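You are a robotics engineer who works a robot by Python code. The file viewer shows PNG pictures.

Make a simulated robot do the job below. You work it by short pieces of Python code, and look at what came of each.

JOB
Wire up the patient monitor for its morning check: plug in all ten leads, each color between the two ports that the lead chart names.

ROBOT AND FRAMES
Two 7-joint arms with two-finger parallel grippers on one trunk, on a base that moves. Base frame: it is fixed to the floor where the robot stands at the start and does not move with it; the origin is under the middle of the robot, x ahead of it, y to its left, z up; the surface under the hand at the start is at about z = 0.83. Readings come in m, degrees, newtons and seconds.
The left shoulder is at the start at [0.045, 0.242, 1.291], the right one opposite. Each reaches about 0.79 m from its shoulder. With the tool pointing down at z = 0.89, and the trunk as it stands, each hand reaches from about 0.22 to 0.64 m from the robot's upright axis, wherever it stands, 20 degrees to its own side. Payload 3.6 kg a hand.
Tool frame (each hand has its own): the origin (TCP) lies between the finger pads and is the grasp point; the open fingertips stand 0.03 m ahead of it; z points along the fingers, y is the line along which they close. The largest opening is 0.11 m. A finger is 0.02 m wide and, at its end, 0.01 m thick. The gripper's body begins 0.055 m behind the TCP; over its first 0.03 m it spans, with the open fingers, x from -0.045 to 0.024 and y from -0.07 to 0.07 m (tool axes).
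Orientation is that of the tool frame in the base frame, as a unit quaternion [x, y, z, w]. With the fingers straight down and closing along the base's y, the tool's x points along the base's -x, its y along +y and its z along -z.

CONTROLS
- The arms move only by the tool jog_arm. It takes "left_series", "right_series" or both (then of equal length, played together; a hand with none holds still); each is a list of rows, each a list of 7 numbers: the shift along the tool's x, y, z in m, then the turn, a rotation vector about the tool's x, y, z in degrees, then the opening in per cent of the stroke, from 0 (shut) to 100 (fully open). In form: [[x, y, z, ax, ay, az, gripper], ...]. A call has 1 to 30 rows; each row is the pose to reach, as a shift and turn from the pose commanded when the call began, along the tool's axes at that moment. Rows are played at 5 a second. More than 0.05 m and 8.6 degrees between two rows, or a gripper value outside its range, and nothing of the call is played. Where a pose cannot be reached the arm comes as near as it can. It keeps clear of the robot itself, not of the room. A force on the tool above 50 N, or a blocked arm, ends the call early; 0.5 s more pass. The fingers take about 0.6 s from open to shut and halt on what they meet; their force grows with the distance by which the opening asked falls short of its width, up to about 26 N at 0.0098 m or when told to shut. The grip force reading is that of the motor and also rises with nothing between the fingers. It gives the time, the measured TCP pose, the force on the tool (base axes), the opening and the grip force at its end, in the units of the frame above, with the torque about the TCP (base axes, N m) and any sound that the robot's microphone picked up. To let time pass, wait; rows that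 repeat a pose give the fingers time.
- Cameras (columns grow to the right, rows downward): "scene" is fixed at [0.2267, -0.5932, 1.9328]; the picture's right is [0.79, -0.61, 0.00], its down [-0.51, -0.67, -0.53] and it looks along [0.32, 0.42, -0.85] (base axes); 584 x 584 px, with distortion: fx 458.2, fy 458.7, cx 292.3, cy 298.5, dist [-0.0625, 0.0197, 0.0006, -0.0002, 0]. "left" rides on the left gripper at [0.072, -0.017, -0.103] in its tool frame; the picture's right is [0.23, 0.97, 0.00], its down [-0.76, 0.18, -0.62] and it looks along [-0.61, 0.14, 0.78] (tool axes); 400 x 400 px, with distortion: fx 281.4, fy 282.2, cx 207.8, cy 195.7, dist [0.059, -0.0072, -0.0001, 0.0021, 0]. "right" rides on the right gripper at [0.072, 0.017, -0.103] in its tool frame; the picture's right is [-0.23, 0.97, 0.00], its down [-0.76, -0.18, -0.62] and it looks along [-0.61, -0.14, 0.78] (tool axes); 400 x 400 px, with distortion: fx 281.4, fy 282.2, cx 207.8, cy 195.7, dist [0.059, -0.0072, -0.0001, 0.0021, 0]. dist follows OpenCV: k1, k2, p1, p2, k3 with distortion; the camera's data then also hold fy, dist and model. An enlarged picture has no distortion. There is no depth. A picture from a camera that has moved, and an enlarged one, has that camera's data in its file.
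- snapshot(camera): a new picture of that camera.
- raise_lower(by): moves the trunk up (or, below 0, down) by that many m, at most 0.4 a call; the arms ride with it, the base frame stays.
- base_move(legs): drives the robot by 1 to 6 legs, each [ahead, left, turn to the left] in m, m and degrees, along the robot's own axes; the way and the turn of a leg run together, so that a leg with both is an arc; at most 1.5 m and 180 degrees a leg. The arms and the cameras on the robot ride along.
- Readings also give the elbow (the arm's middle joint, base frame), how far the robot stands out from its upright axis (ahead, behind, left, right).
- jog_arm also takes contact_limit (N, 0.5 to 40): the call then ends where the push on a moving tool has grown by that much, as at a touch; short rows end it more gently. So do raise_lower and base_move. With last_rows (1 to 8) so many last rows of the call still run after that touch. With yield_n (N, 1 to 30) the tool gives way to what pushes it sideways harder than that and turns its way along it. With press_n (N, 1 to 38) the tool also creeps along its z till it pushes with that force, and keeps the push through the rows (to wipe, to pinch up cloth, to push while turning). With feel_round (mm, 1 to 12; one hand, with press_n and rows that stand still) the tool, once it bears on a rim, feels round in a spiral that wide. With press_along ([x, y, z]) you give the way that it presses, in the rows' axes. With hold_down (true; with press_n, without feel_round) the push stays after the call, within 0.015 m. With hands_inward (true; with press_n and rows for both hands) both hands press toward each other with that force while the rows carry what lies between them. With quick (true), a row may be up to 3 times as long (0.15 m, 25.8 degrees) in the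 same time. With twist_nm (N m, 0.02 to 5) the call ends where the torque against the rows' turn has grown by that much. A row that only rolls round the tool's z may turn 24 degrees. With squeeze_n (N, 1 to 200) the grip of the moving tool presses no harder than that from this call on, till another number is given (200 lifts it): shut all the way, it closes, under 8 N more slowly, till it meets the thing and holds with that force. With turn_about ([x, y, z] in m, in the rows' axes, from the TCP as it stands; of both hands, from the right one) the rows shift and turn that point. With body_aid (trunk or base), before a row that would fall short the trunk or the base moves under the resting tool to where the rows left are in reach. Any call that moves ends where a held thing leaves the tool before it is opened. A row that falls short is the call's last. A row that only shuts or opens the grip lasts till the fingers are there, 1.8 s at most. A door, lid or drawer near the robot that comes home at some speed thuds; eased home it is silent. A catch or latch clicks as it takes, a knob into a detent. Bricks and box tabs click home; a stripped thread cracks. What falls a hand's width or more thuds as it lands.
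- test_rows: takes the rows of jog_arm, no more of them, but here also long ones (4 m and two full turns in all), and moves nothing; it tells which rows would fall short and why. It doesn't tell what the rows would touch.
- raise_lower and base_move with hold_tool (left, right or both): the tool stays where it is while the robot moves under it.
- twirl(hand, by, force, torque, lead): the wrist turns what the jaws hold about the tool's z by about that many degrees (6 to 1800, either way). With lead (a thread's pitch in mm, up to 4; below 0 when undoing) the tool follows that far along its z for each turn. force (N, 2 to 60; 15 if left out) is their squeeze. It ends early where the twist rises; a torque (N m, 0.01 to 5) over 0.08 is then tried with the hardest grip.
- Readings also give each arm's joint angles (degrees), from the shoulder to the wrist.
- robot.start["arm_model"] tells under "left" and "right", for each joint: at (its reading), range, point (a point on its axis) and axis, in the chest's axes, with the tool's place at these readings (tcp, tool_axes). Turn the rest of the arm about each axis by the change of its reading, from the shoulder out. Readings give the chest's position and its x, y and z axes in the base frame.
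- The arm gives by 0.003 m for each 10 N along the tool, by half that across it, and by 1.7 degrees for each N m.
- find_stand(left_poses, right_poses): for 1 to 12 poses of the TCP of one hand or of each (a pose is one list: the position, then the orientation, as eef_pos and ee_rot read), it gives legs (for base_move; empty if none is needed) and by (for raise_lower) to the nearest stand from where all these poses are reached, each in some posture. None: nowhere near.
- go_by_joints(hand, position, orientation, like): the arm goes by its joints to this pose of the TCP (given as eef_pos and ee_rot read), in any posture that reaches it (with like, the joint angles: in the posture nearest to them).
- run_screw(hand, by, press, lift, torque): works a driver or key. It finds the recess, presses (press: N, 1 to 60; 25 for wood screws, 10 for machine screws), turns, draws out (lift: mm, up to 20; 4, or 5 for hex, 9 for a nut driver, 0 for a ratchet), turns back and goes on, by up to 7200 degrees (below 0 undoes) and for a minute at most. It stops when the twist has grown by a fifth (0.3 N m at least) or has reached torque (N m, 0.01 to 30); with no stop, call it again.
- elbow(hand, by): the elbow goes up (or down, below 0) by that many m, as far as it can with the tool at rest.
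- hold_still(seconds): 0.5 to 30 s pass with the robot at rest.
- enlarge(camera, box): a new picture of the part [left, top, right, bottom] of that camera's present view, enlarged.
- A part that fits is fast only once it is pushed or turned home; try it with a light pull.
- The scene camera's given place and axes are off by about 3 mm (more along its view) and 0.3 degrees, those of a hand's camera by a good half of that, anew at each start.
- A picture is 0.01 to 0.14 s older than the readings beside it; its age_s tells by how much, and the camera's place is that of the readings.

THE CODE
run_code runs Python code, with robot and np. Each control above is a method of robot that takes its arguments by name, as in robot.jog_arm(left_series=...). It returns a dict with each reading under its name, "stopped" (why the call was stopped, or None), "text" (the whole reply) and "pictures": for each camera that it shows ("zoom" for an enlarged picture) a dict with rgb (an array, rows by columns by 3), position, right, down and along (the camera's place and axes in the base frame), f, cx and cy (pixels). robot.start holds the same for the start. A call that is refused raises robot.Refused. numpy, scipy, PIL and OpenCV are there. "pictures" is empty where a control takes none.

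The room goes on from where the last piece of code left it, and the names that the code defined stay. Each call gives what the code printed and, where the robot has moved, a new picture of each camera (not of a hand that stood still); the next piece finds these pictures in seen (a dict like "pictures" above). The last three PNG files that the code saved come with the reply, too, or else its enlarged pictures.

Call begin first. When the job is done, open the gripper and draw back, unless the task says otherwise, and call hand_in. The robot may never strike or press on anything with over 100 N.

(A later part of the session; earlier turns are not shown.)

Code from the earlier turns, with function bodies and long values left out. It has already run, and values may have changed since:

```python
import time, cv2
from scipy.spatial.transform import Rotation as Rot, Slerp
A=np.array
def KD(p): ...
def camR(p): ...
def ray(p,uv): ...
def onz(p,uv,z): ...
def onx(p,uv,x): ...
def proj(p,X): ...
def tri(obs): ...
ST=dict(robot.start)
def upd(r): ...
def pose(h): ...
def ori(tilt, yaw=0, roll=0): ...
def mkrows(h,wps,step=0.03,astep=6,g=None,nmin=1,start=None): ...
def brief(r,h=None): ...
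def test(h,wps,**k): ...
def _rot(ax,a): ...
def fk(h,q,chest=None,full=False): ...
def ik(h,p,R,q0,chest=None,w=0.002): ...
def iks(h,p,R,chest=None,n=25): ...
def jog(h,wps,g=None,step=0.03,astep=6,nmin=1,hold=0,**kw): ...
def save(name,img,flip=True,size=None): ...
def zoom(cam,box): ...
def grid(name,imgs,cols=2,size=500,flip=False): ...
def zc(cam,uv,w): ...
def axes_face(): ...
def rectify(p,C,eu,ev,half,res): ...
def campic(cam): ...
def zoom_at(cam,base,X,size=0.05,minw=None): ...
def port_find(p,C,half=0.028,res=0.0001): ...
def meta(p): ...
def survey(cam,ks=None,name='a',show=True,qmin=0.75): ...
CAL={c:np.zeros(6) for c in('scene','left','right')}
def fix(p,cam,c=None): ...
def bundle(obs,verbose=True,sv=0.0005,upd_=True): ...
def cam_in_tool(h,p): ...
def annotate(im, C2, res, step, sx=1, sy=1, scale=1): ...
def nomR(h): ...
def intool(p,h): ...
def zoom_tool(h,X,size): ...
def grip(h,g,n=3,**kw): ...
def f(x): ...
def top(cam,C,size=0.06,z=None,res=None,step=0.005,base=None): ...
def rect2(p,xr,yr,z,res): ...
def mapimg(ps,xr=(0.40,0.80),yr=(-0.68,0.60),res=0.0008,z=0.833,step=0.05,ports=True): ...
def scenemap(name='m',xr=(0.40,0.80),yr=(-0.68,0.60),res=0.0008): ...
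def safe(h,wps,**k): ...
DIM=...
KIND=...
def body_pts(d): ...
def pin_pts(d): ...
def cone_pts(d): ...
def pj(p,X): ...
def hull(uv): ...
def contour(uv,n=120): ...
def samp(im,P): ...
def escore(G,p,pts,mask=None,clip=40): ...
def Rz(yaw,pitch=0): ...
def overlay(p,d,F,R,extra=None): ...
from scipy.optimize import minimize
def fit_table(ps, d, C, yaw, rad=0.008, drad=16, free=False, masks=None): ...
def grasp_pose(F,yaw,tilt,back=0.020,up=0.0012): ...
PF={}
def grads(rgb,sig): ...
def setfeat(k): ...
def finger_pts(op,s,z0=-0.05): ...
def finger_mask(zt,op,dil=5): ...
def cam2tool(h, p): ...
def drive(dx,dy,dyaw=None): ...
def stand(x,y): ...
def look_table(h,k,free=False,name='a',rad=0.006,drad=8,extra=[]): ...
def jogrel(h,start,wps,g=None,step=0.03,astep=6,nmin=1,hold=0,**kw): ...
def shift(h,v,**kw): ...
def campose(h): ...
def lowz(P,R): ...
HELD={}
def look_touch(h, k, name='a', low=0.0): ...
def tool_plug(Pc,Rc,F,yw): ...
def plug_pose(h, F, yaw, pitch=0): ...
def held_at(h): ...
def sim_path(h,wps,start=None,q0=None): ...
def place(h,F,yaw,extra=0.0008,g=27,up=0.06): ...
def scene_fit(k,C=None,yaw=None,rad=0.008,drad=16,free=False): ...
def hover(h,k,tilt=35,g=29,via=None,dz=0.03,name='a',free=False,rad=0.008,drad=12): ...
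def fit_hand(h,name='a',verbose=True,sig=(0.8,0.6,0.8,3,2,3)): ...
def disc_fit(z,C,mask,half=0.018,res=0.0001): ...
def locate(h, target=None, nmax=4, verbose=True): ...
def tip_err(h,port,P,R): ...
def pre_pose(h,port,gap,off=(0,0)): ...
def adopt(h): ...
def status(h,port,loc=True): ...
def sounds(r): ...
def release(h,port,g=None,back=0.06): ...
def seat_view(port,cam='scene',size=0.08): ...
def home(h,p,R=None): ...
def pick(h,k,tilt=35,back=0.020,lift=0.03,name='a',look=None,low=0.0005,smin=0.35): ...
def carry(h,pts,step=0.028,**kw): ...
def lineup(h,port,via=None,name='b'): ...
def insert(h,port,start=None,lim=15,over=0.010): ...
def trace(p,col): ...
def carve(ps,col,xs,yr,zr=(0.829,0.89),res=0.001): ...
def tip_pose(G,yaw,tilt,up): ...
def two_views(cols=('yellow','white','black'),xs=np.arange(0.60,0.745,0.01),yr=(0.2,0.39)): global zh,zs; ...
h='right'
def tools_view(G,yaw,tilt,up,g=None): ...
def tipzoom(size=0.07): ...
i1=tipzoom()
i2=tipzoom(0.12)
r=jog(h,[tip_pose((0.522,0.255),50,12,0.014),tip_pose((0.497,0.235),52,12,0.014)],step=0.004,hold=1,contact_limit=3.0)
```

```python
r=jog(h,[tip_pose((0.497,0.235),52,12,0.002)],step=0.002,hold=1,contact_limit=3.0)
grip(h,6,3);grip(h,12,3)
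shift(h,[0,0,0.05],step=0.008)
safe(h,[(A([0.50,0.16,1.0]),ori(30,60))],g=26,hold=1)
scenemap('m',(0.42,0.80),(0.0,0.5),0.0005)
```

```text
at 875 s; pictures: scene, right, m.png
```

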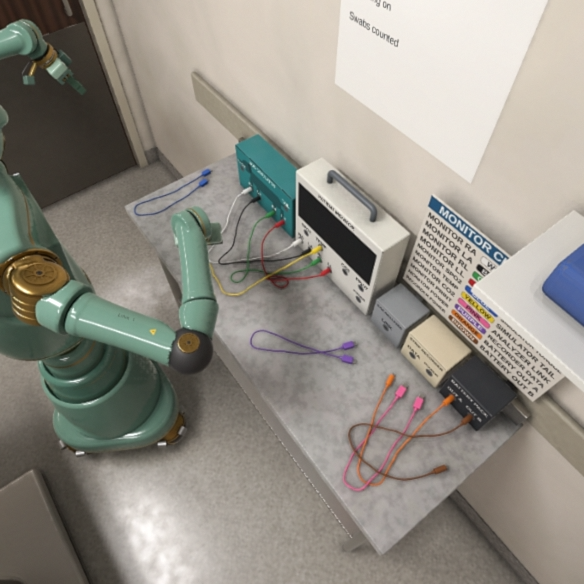

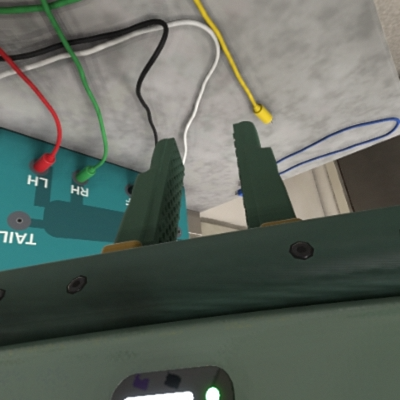

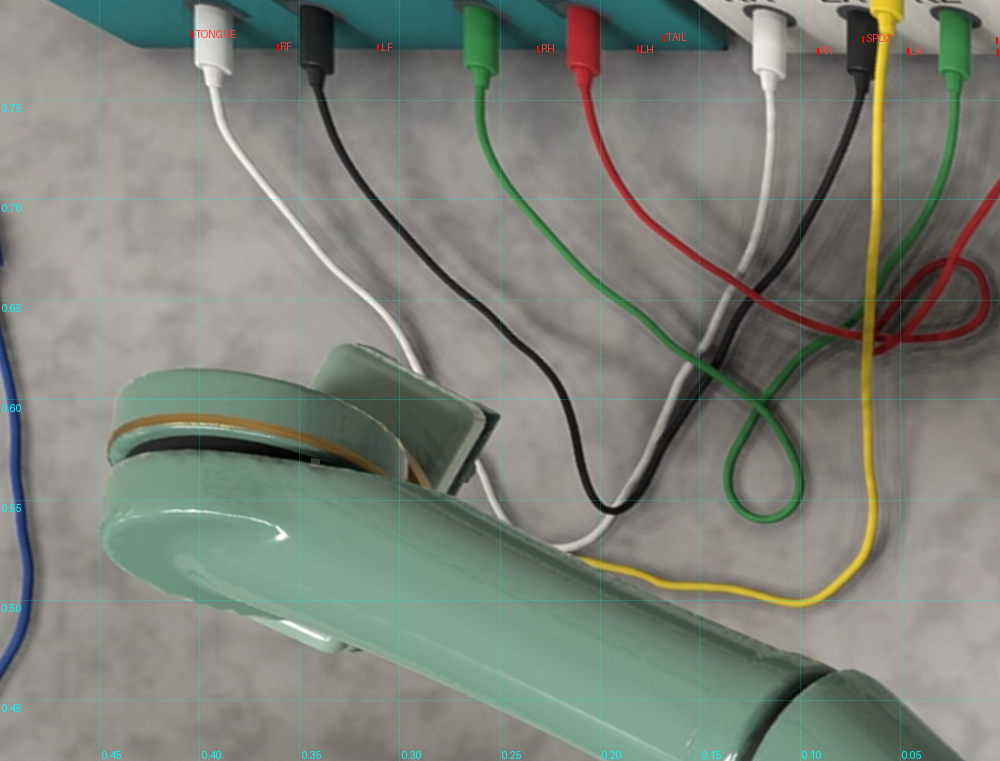

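```python
b=fix(campic(h),h);C=onz(b,(263,114),0.8368);C2=onz(b,(252,99),0.8368);print(C,C2)
yw=np.degrees(np.arctan2(*(C-C2)[1::-1]));print(yw)
PF['yellow2']=(C+Rz(yw).apply([0.014,0,0]),yw)
lk=look_table(h,'yellow2',rad=0.008,drad=20)
P,R=grasp_pose(*PF['yellow2'],35);print(test(h,[(P+[0,0,0.06],R),(P,R)]))
```

```text
[0.5518 0.3543 0.8368] [0.546  0.3199 0.8368]
80.33771530868712
yellow2 F [0.5533 0.3676 0.8368] yaw 85.0 score 0.9 moved [-0.9 -0.5  0. ] cam-tcp [-1.7  0.1 -1. ] [-0.02  0.03  0.06]
every row is in reach
at 875 s; pictures: scene, a.png
```

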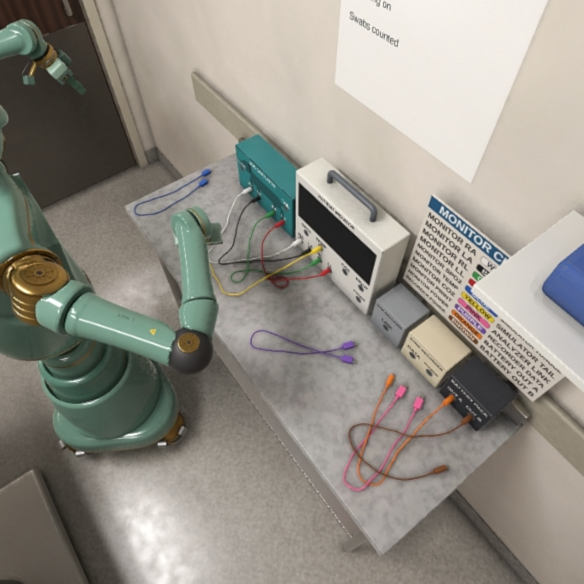

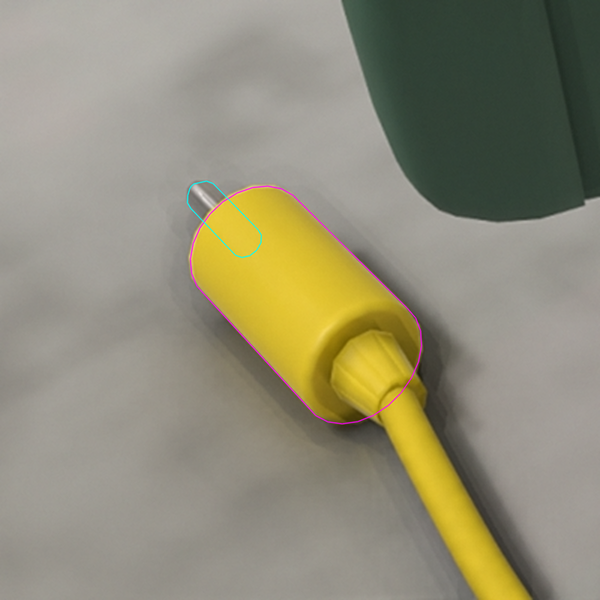

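```python
lk=hover(h,'yellow2',tilt=35,g=26,name=None,dz=0.035)
pick(h,'yellow2',tilt=35,look=lk)
```

```text
yellow2 F [0.5544 0.3675 0.8368] yaw 85.0 score 0.89 moved [ 1.1 -0.1  0. ] cam-tcp [ 0.4 -0.1 -1.4] [-0.03  0.05  0.07]
touch low tcp 0.0006 dz -0.0001 [0.5546 0.3667 0.8368] 85.1 0.85
open 0.0121 F [-0.7, 0.1, 1.5]
in hand yellow2 dx,dy,dz,pitch,yaw,roll [0.52 0.1  0.21 0.4  0.76 0.  ] score 0.5 open 0.0121
at 885 s; pictures: scene, right, a.png
```

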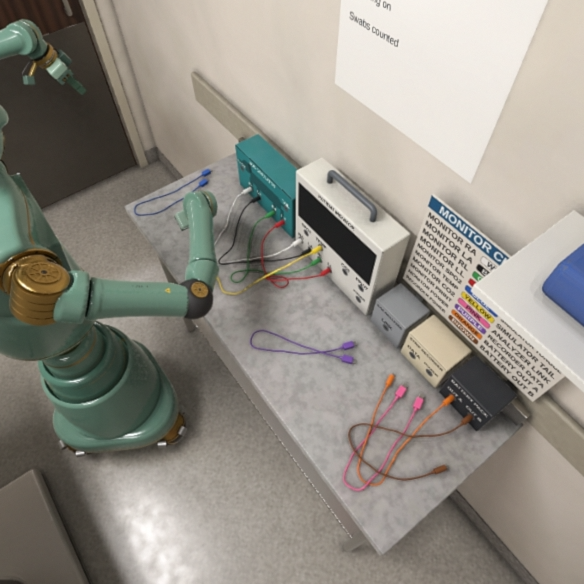

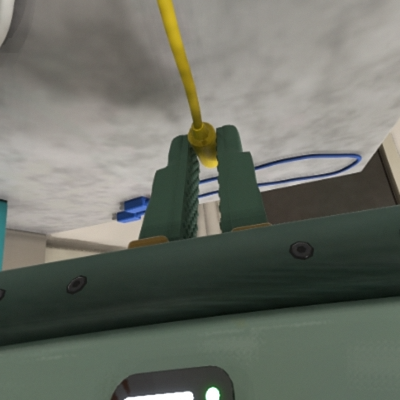

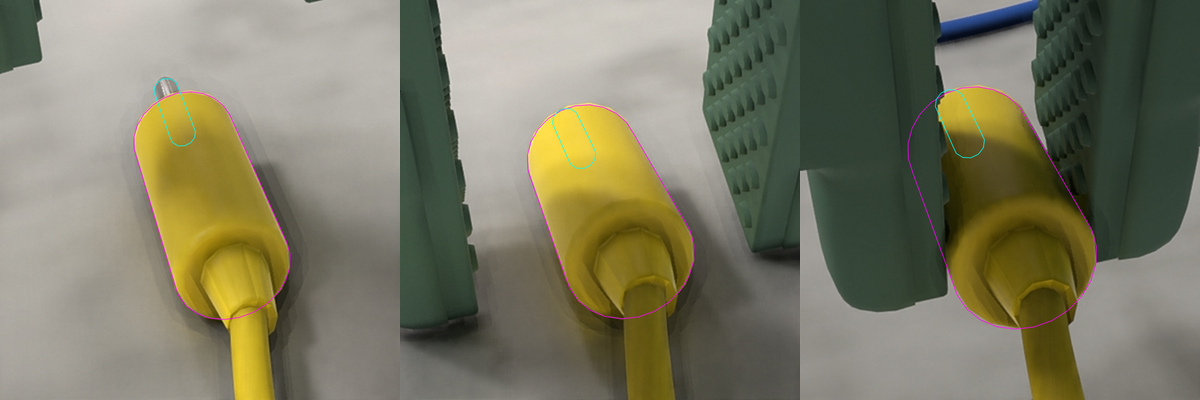

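```python
carry(h,[(0.555,0.35,0.96,75),(0.60,0.27,0.99,38),(0.68,0.18,0.975,0)])
st=lineup(h,'TAIL')
```

```text
carried (array([0.6787, 0.1808, 0.9741]), np.float64(-0.14390964909120482)) F [0.9, -0.3, -0.5] elbow [0.3857, -0.0602, 1.1266] []
locate [('SPO2', 110, 0.12), ('LH', 92, 0.2), ('RH', 85, 0.09), ('RA', 91, 0.19)] cam shift [-1.8  -0.61 -0.11] true-tcp [-1.2  -1.15 -1.55]
(array([-13.2102,  -2.8761,   0.8156]), array([ 0.3043, -0.1315, -0.0757]))
at 890 s; pictures: scene, right, b.png
```

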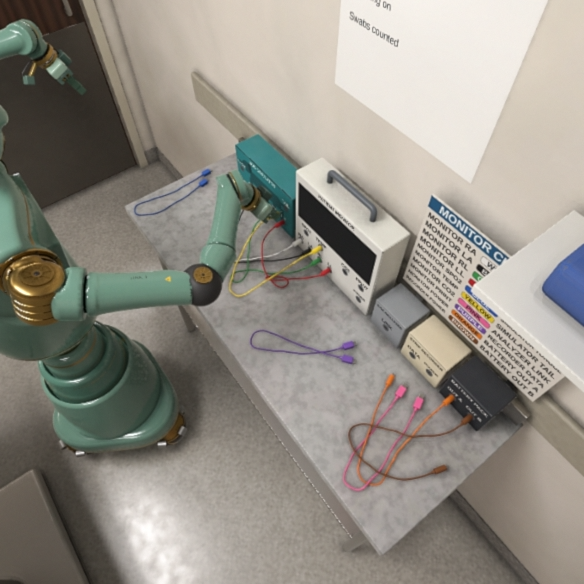

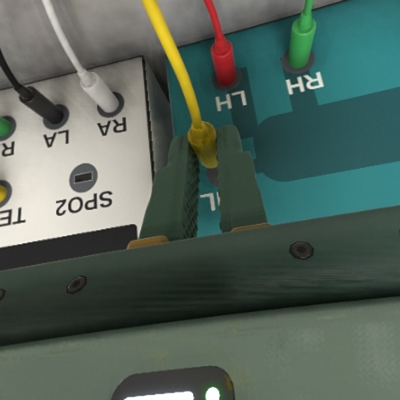

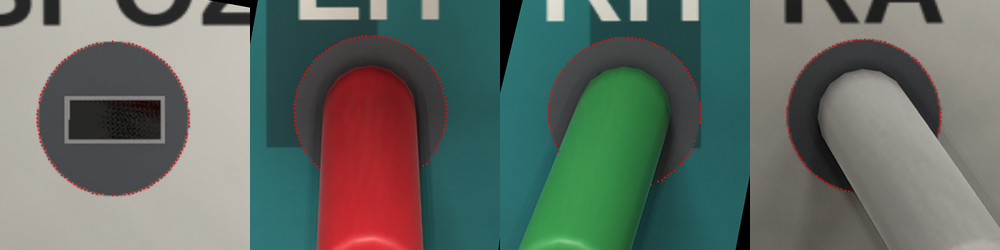

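```python
ok=insert(h,'TAIL',st);print(ok)
if ok:
    release(h,'TAIL')
    safe(h,[(A([0.60,0.10,1.05]),ori(35,0))],hold=1)
    save('a',seat_view('TAIL'),flip=False,size=500)
    scenemap('m',(0.40,0.80),(-0.1,0.6),0.0006)
```

```text
tip [-3.82  0.79 -0.25] body gap 17.12 ang [-0.2  0.   0.3] n 4 F [-0.8, 0.4, -1.0] M [0.02, 0.01, 0.01] open 0.0121
tip [-2.83 -0.51  0.21] body gap 16.13 ang [-0.2  0.2 -0.3] n 4 F [0.4, -0.3, 0.3] M [0.01, -0.02, 0.01] open 0.0121
tip [ 4.63  0.35 -0.3 ] body gap 8.67 ang [ 0.2 -0.3 -0.1] n 4 F [-3.9, -1.5, 0.4] M [-0.02, 0.02, -0.02] open 0.0121
tip [14.58  0.38 -0.44] body gap -1.28 ang [ 0.2 -0.7 -0.2] n 4 F [-14.8, -2.9, 0.5] M [-0.06, 0.29, -0.09] open 0.0121
['heard: snap']
True
released TAIL yellow2 []
at 908 s; pictures: scene, right, a.png, m.png
```

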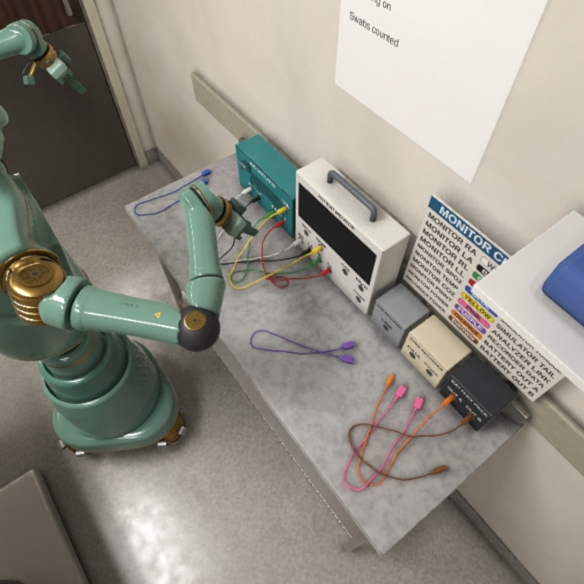

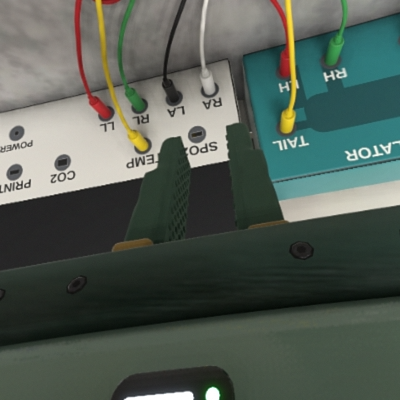

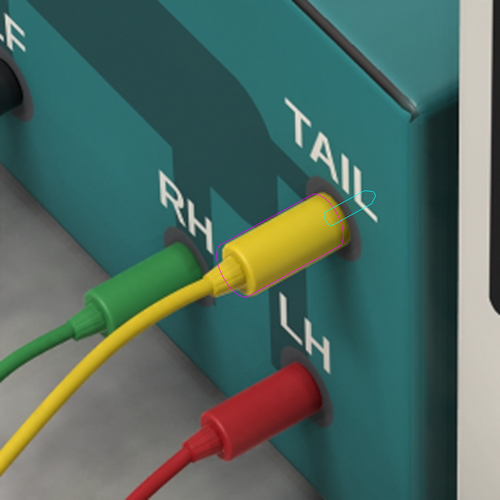

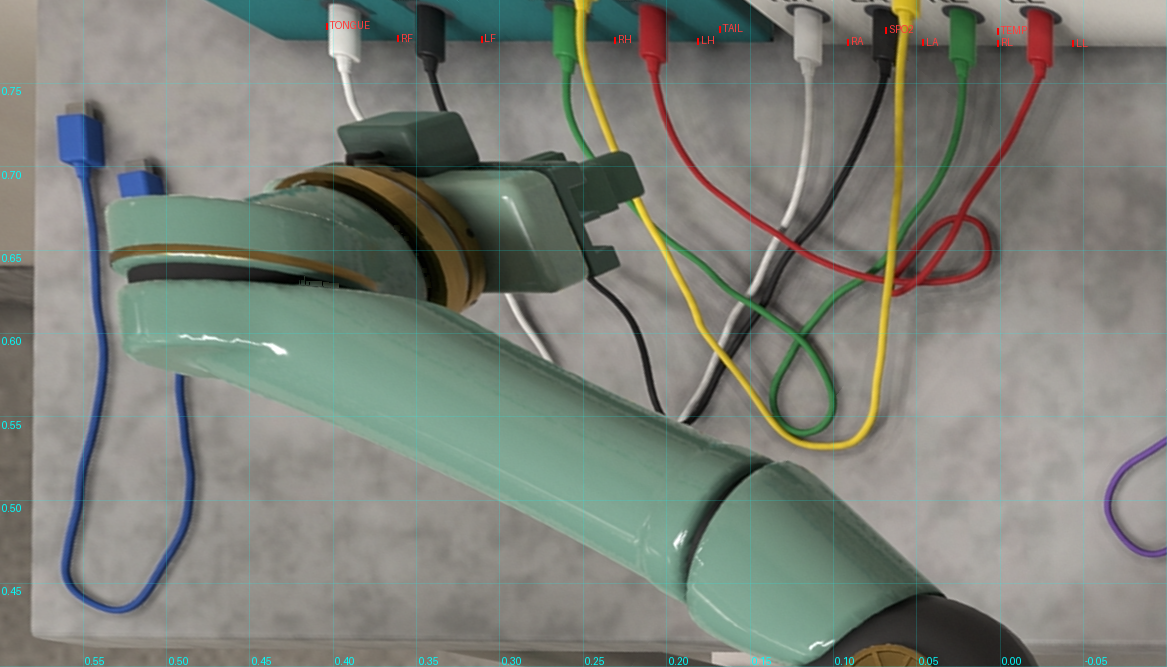

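```python
safe(h,[(A([0.52,0.05,1.08]),ori(35,0))],hold=1)
o1,_=scene_fit('blue1');o2,_=scene_fit('blue2')
grid('a',[o1,o2],size=500)
stand(0.05,0.55)
P,R=grasp_pose(*PF['blue2'],35);print(test(h,[(P+[0,0,0.08],R),(P,R)]))
print(CAL)
```

```text
scene blue1 [0.7277 0.5487 0.8362] 4.1 0.84
scene blue2 [0.6934 0.5131 0.8362] 10.4 0.83
base [0.0518, 0.5509, 0.1] None [0.495, 0.316, 0.612, 0.587]
every row is in reach
{'scene': array([-0.0004,  0.0005,  0.0016,  0.0001, -0.005 , -0.0044]), 'left': array([ 0.0006,  0.0002,  0.0001, -0.0002,  0.0001,  0.0009]), 'right': array([ 0.0003,  0.0009,  0.0013, -0.0018,  0.0002,  0.0015])}
at 912 s; pictures: scene, right, left, a.png
```

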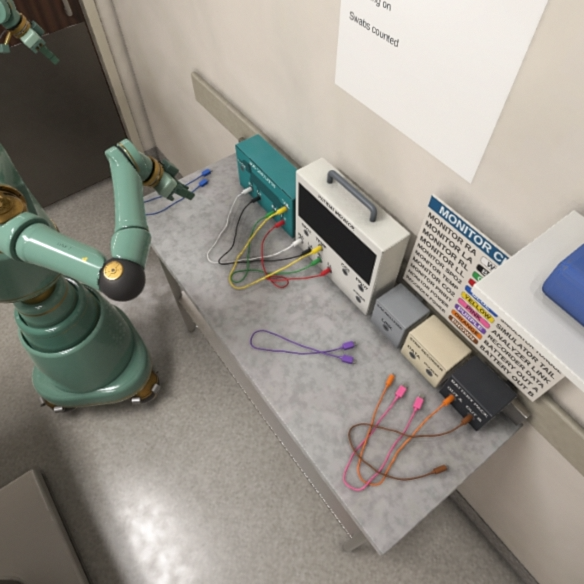

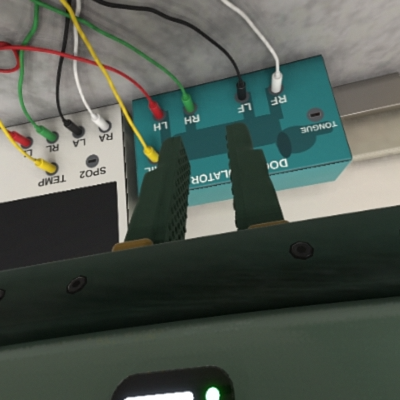

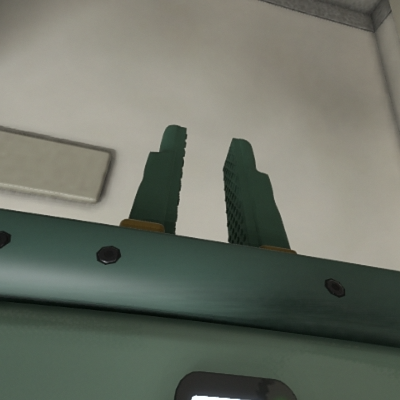

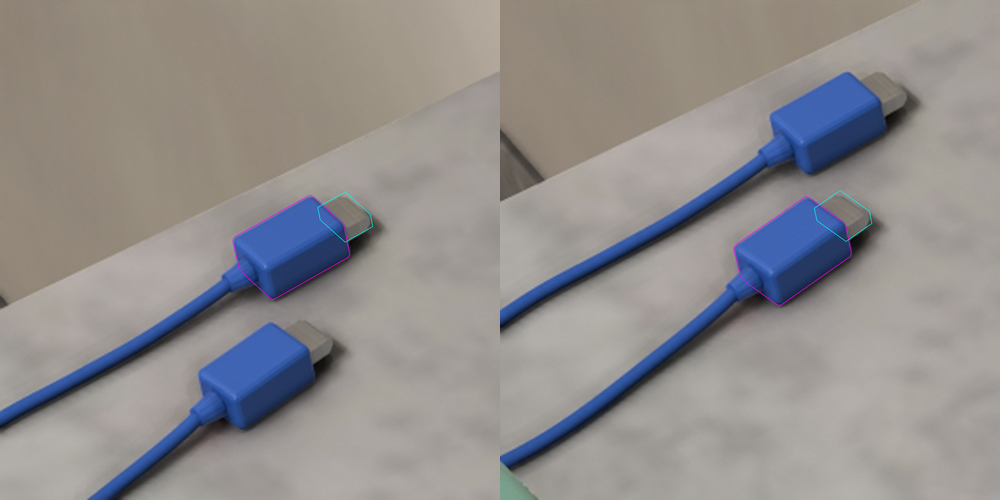

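```python
lk=hover(h,'blue2',tilt=35,g=26,name='b')
pick(h,'blue2',tilt=35,look=lk,lift=0.02)
```

```text
blue2 F [0.6949 0.5142 0.8362] yaw 11.0 score 0.76 moved [1.4 1.1 0. ] cam-tcp [-1.7 -1.4 -1.3] [ 0.01 -0.05  0.02]
touch low tcp 0.0006 dz -0.0002 [0.6966 0.5161 0.8362] 11.1 0.7
open 0.0159 F [-0.1, -0.2, -0.4]
in hand blue2 dx,dy,dz,pitch,yaw,roll [ 0.16 -0.09  0.22  1.23  0.11 -0.48] score 0.56 open 0.0159
at 921 s; pictures: scene, right, b.png, a.png
```

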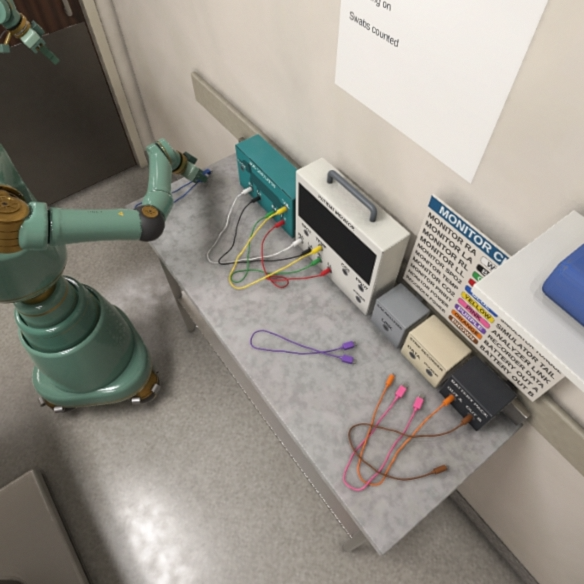

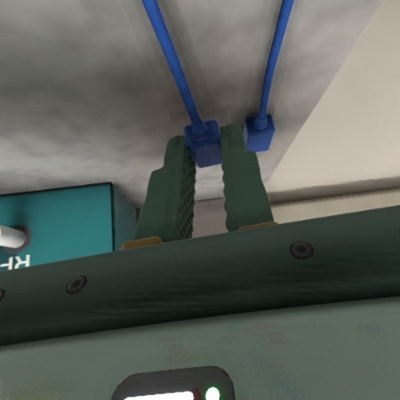

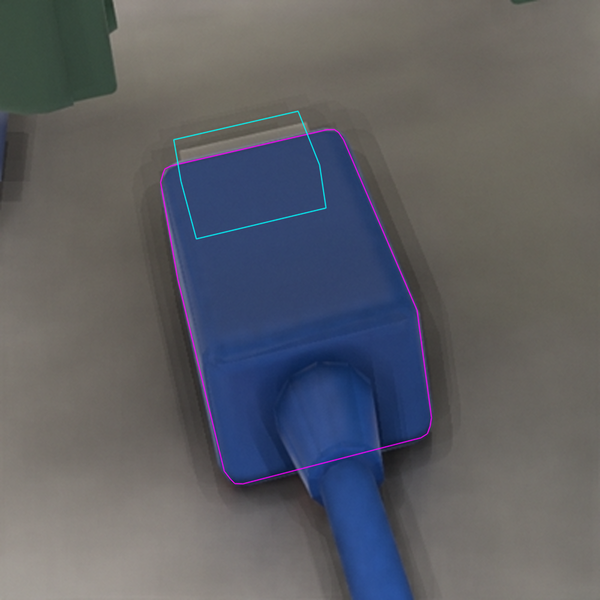

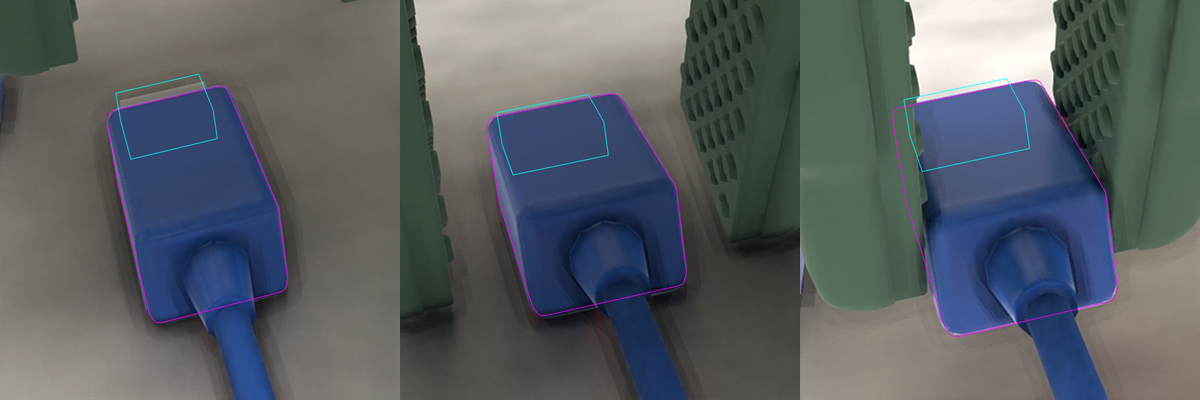

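```python
carry(h,[(0.70,0.48,0.885,5),(0.70,0.43,0.915,0)],step=0.015)
scenemap('m',(0.38,0.80),(0.2,0.65),0.0006)
```

```text
carried (array([0.6989, 0.4281, 0.9147]), np.float64(-0.28735919843342006)) F [-0.1, -1.1, -0.5] elbow [0.3917, 0.1941, 1.0848] []
at 923 s; pictures: scene, right, m.png
```

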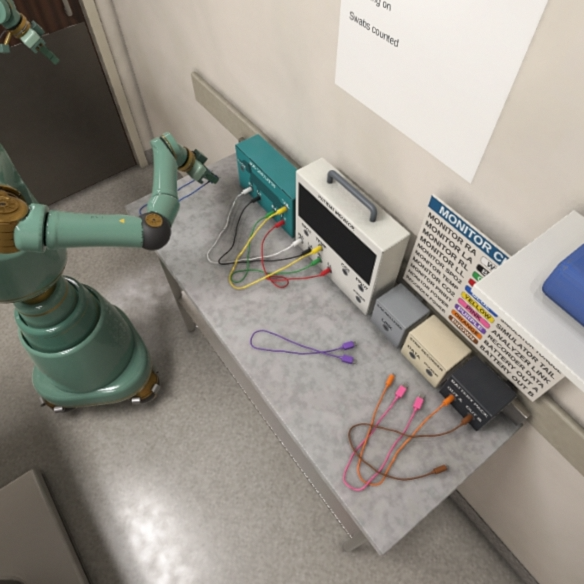

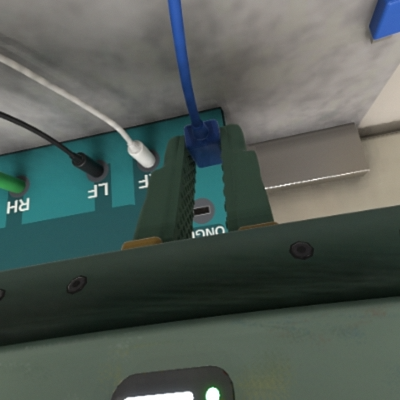

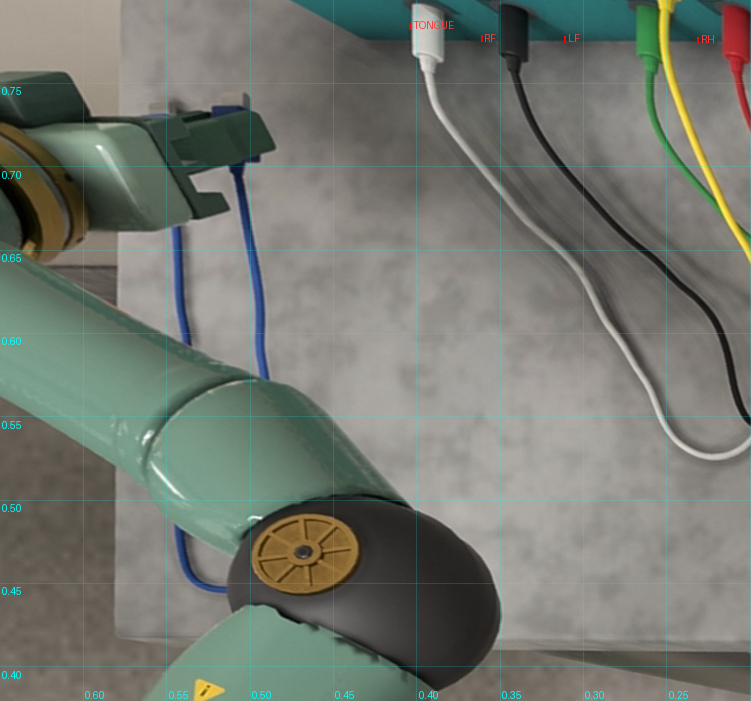

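```python
carry(h,[(0.70,0.36,0.945,-5),(0.695,0.29,0.97,-10)],step=0.015)
o1,_=scene_fit('blue1',rad=0.015)
scenemap('m',(0.38,0.80),(0.2,0.65),0.0006);save('a',o1,flip=False,size=400)
```

```text
carried (array([0.6948, 0.2909, 0.972 ]), np.float64(-9.618075823165585)) F [0.2, -1.1, 0.1] elbow [0.3531, 0.1118, 1.1161] []
scene blue1 [0.7135 0.5505 0.8362] 23.5 0.28
at 925 s; pictures: scene, right, m.png, a.png
```

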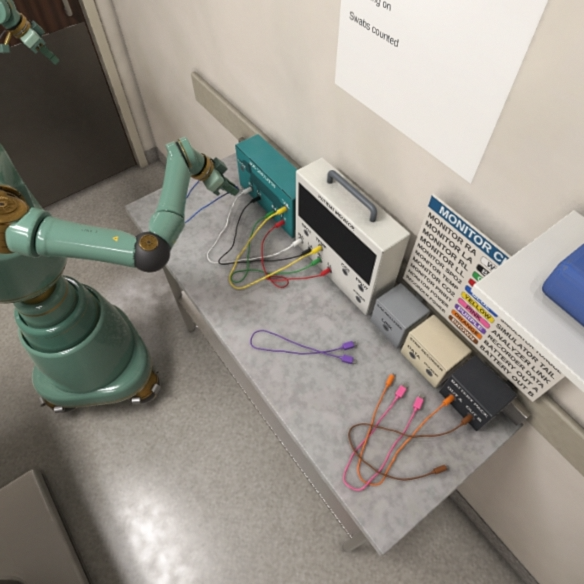

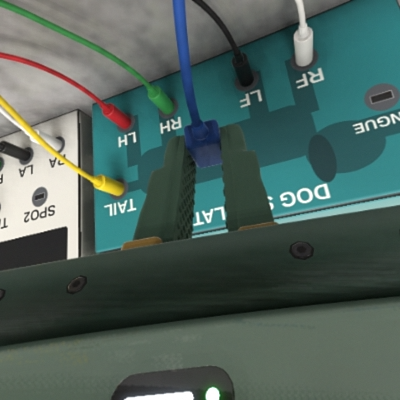

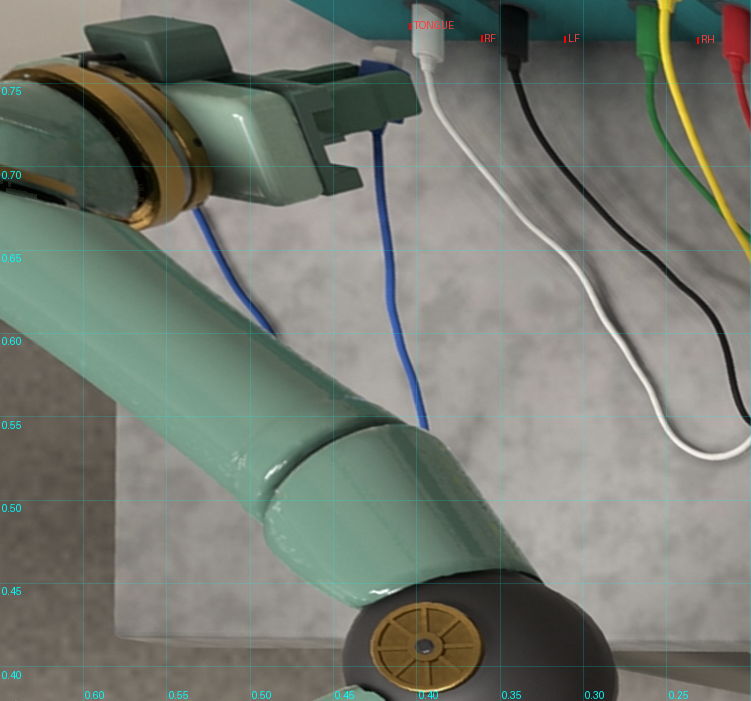

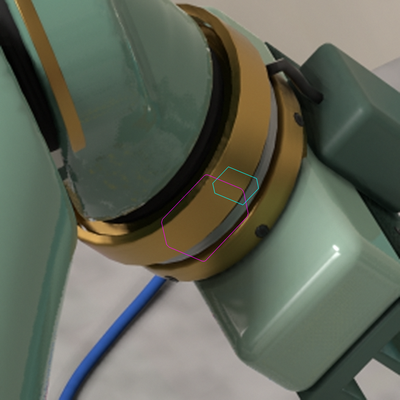

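```python
def stand_hold(x,y,hold):
    X,Y,th=ST['robot x, y, heading'];v=Rz(-th).apply([x-X,y-Y,0])
    r=upd(robot.base_move(legs=[[float(v[0]),float(v[1]),float(-th)]],hold_tool=hold));print('base',ST['robot x, y, heading'],r['stopped'],sounds(r))
stand_hold(0.05,0.29,'right');print(held_at('right'));brief({})
PF['blue1']=(A([0.725,0.552,0.8362]),18.)
L='left'
safe(L,[(A([0.60,0.60,1.02]),ori(35,15))],g=26,hold=1)
b=fix(campic(L),L);mapimg([b],(0.55,0.80),(0.42,0.66),0.0004,z=0.836,step=0.02).save('m.png')
```

```text
base [0.0449, 0.2857, 0.2] None []
(array([0.6956, 0.2862, 0.9727]), np.float64(-9.870214665459585))
left p [0.4691 0.8138 1.1194] F [0.1, -0.2, 0.7] M [0.04, 0.0, -0.02] open 0.0224 gf 0.0 elb [0.1007, 0.8344, 1.2605] q [43.1, 104.2, -27.5, 106.6, 123.1, -83.3, 34.3]
right p [0.6671 0.2912 0.9966] F [0.0, 1.3, -0.6] M [0.01, 0.02, 0.05] open 0.0159 gf 25.6 elb [0.4214, 0.0547, 1.1221] q [83.5, 3.3, -76.7, 73.8, 72.9, -108.1, 110.1]
at 934 s; pictures: scene, right, left, m.png
```

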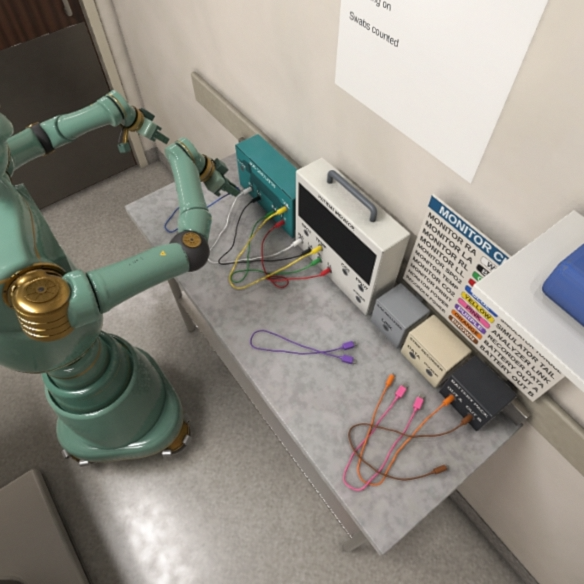

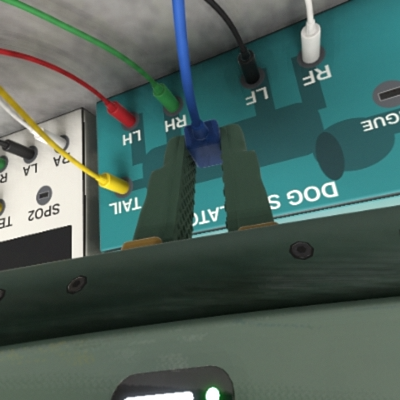

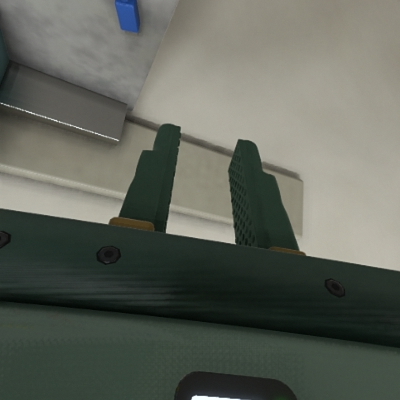

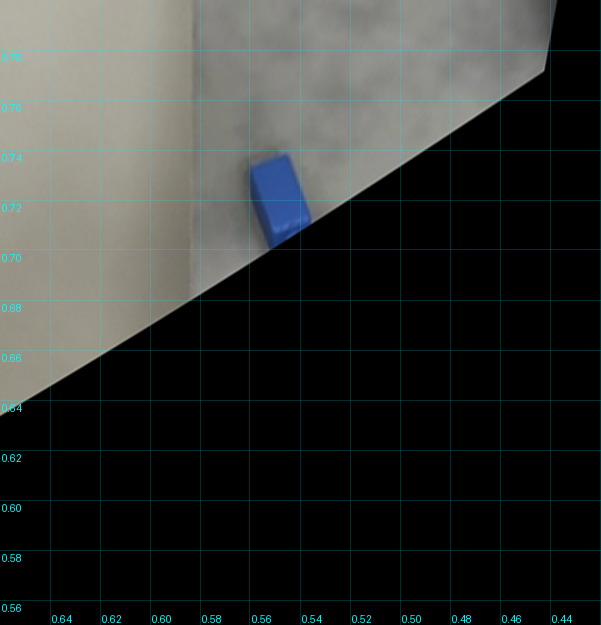

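```python
PF['blue1']=(A([0.729,0.553,0.8362]),19.)
lk=hover(L,'blue1',tilt=35,g=26,name=None)
pick(L,'blue1',tilt=35,look=lk,lift=0.03)
```

```text
blue1 F [0.7286 0.554  0.8362] yaw 19.6 score 0.72 moved [-0.4  1.  -0. ] cam-tcp [-0.9 -1.2 -0.3] [-0.13  0.05 -0.01]
touch low tcp 0.0011 dz -0.0003 [0.7296 0.5534 0.8362] 19.6 0.7
open 0.0159 F [-1.0, 0.0, -0.1]
in hand blue1 dx,dy,dz,pitch,yaw,roll [0.66 0.23 1.06 1.18 2.19 0.01] score 0.54 open 0.0159
at 943 s; pictures: scene, left, a.png
```

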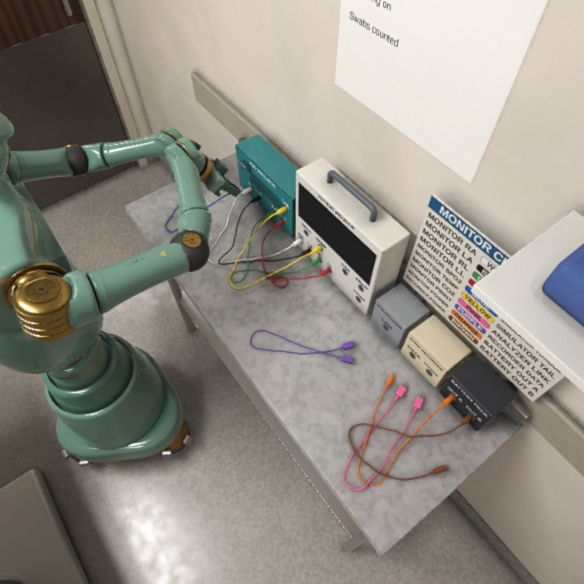

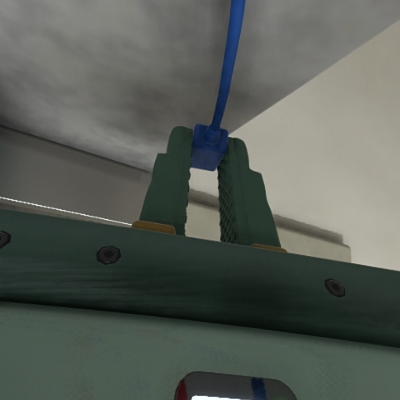

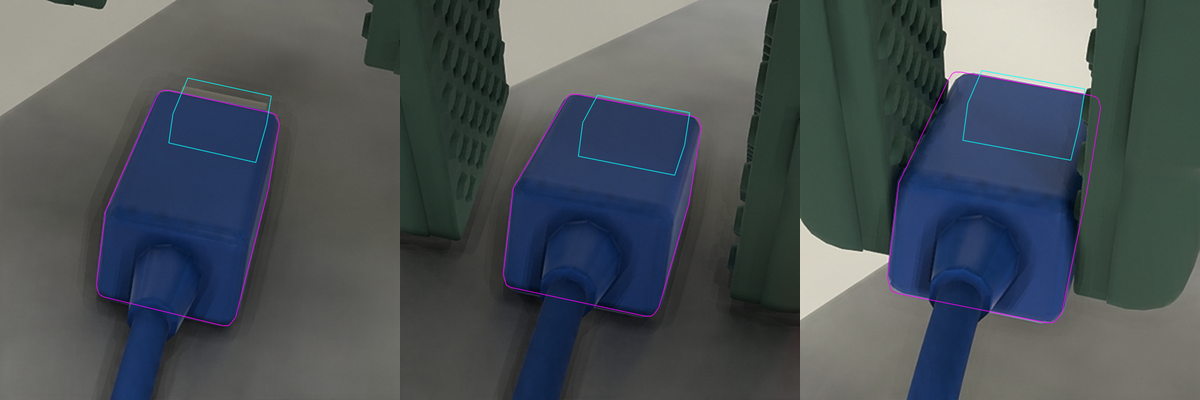

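```python
def fit_flat(h,verbose=True):
    H=HELD[h];k=H['k'];setfeat(k);d=DIM[KIND[k[:-1]]]
    F0=H.get('F0',H['F']).copy();v=H.get('R0',H['R']).apply([1,0,0]);v[1]=0;v/=np.linalg.norm(v);F0[1]=0
    yv=A([0,np.sign(H['R'].apply([0,1,0])[1]),0.]);R0=Rot.from_matrix(np.c_[v,yv,np.cross(v,yv)])
    z=zoom_tool(h,F0-R0.apply([d['L']/2,0,0]),0.04);op=ST[h+'_opening']+0.001
    m=finger_mask(z,op,3);bp=body_pts(d);rear=bp[bp[:,0]<-d['L']+0.003]
    mm=np.zeros(m.shape,'uint8');cv2.fillConvexPoly(mm,np.round(hull(pj(z,F0+R0.apply(rear)))).astype('int32'),1)
    m=np.maximum(m,cv2.dilate(mm,np.ones((25,25),'uint8')).astype('f'));piv=A([-0.018,0,0])
    def ps(x):
        R=R0*Rot.from_euler('Y',-x[3],degrees=True);return F0+R0.apply(piv+x[:3]/1000)-R.apply(piv),R
    sig=A([0.5,0.3,0.8,3]);x=np.zeros(4)
    for sg in(6,1.8):
        G=grads(z['rgb'],sg)
        def f(x):
            F,R=ps(x);return -escore(G,z,F+R.apply(bp),m)+0.004*((x/sig)**2).sum()
        s=minimize(f,x,method='Nelder-Mead',options=dict(initial_simplex=np.vstack([x,x+np.diag([.5,.3,.5,1.5])]),xatol=0.02,fatol=1e-4));x=s.x
    F,R=ps(x);print(h,k,'dx,dy,dz,pitch',x.round(2),'score',round(-s.fun,2),'old F',(H['F']*1000).round(2),'new F',(F*1000).round(2))
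    H['F'],H['R']=F,R
    return overlay(z,d,F,R)
grid('a',[fit_flat('left'),fit_flat('right')],size=700,flip=True)
```

```text
left blue1 dx,dy,dz,pitch [0.48 0.06 1.14 1.06] score 0.52 old F [-10.84   0.91  35.85] new F [-10.73   0.06  35.72]
right blue2 dx,dy,dz,pitch [ 0.   -0.02  0.32  1.17] score 0.54 old F [-9.97 -0.05 36.24] new F [-9.88 -0.02 36.08]
at 943 s; pictures: a.png
```

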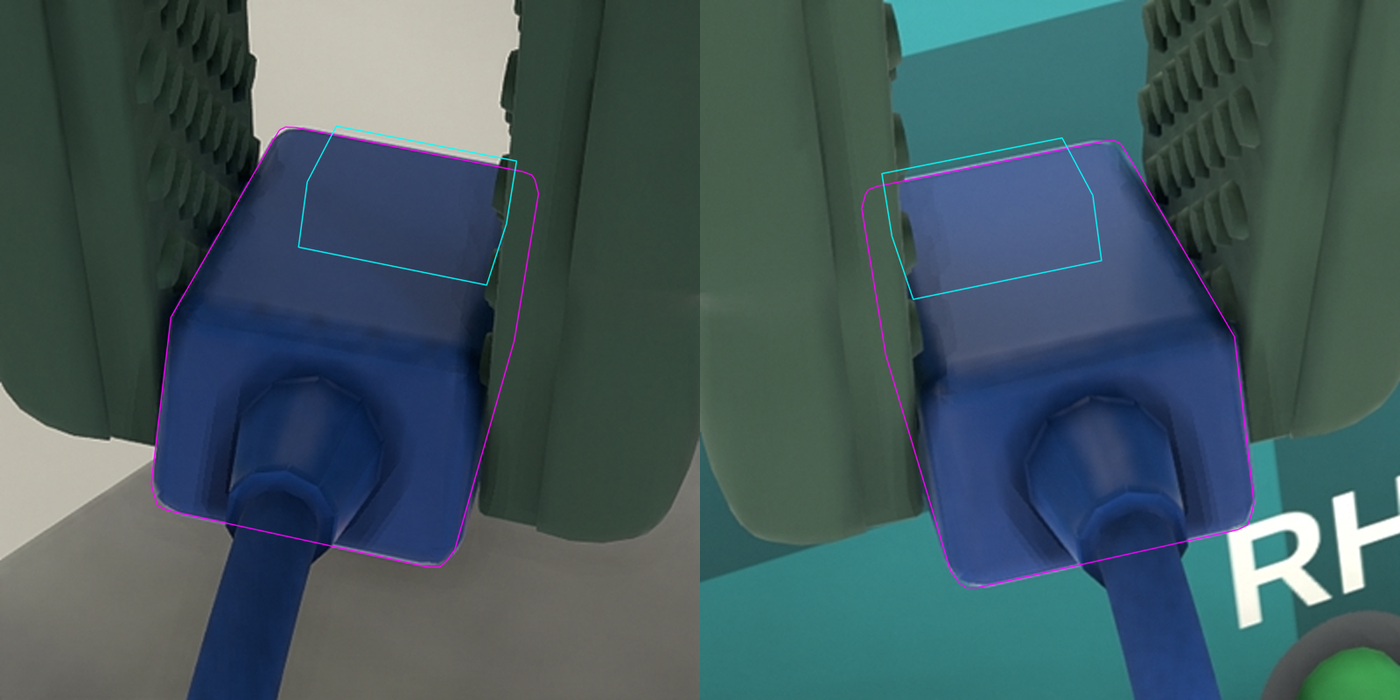

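```python
carry(L,[(0.72,0.54,0.91,12),(0.70,0.50,0.95,0)])
carry('right',[(0.68,0.23,1.0,-3),(0.68,0.16,1.0,0)])
st=lineup(L,'TONGUE')
```

```text
carried (array([0.6999, 0.5003, 0.9491]), np.float64(0.25239617267645686)) F [0.6, -0.1, 0.2] elbow [0.3498, 0.6696, 1.0372] []
carried (array([0.6794, 0.1591, 0.9988]), np.float64(-0.17605431187050566)) F [0.3, 0.2, 0.4] elbow [0.3934, -0.0809, 1.1221] []
locate [('TONGUE', 37, 0.19), ('RF', 90, 0.08), ('LF', 94, 0.07)] cam shift [-1.35 -0.14 -0.85] true-tcp [-1.83 -0.2   1.01]
(array([-14.8131,  -0.5452,   1.0844]), array([-0.0432, -0.124 , -0.0585]))
at 948 s; pictures: scene, right, left, b.png
```

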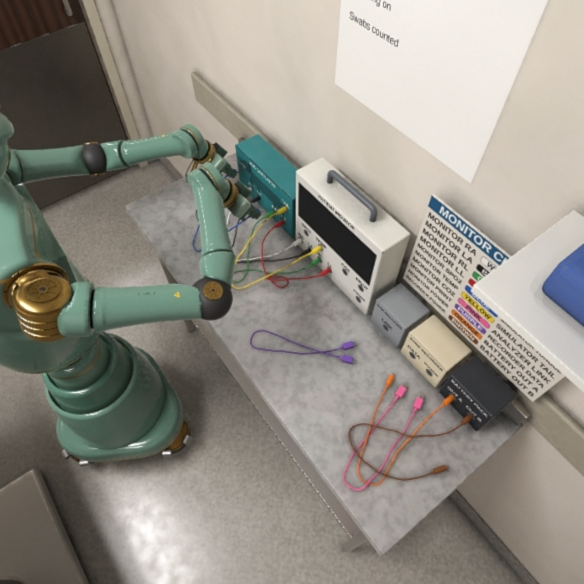

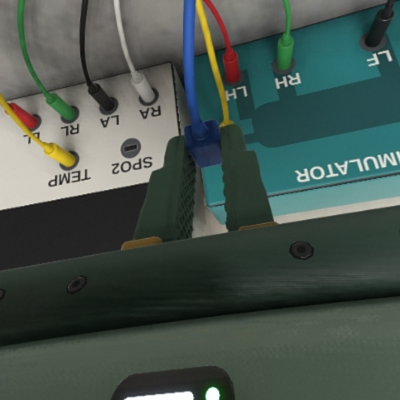

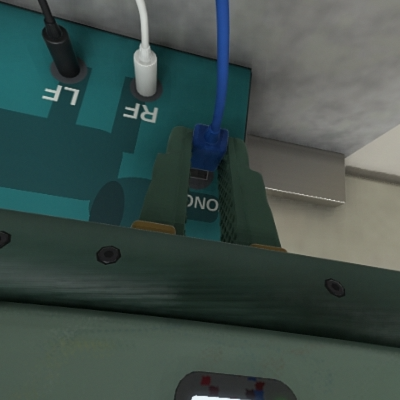

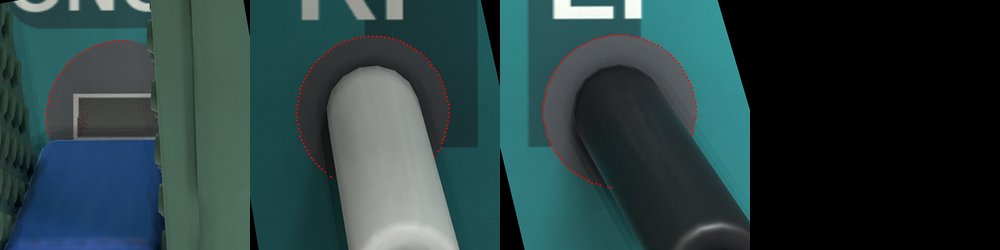

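```python
ok=insert(L,'TONGUE',st);print(ok)
save('a',zoom_tool(L,HELD[L]['F'],0.05)['rgb'],size=600)
```

```text
tip [-3.94 -1.63 -1.08] body gap 13.44 ang [ 0.  -0.2 -0. ] n 2 F [-0.6, -0.2, -0.5] M [-0.02, -0.01, 0.01] open 0.0159
tip [-2.8   0.62  0.06] body gap 12.30 ang [-0.  -0.1  0. ] n 2 F [-1.1, 0.6, 1.1] M [-0.04, 0.01, -0.04] open 0.0159
STOPPED: stopped in row 16 (left hand): the force on the tool changed by as much as was asked; the commanded pose now lies on the row's line, as far along as the tool got
tip [ 2.41 -0.14 -0.48] body gap 7.09 ang [ 0. -0.  0.] n 2 F [-2.2, 0.0, 1.5] M [0.0, 0.02, 0.01] open 0.0159
STOPPED: stopped in row 23 (left hand): the force on the tool changed by as much as was asked; the commanded pose now lies on the row's line, as far along as the tool got
tip [ 9.37 -0.03 -0.51] body gap 0.13 ang [-0.2 -0.6  0. ] n 2 F [-7.7, 1.9, 1.4] M [0.05, 0.09, 0.02] open 0.0159
['heard: snap']
True
at 959 s; pictures: scene, left, a.png
```

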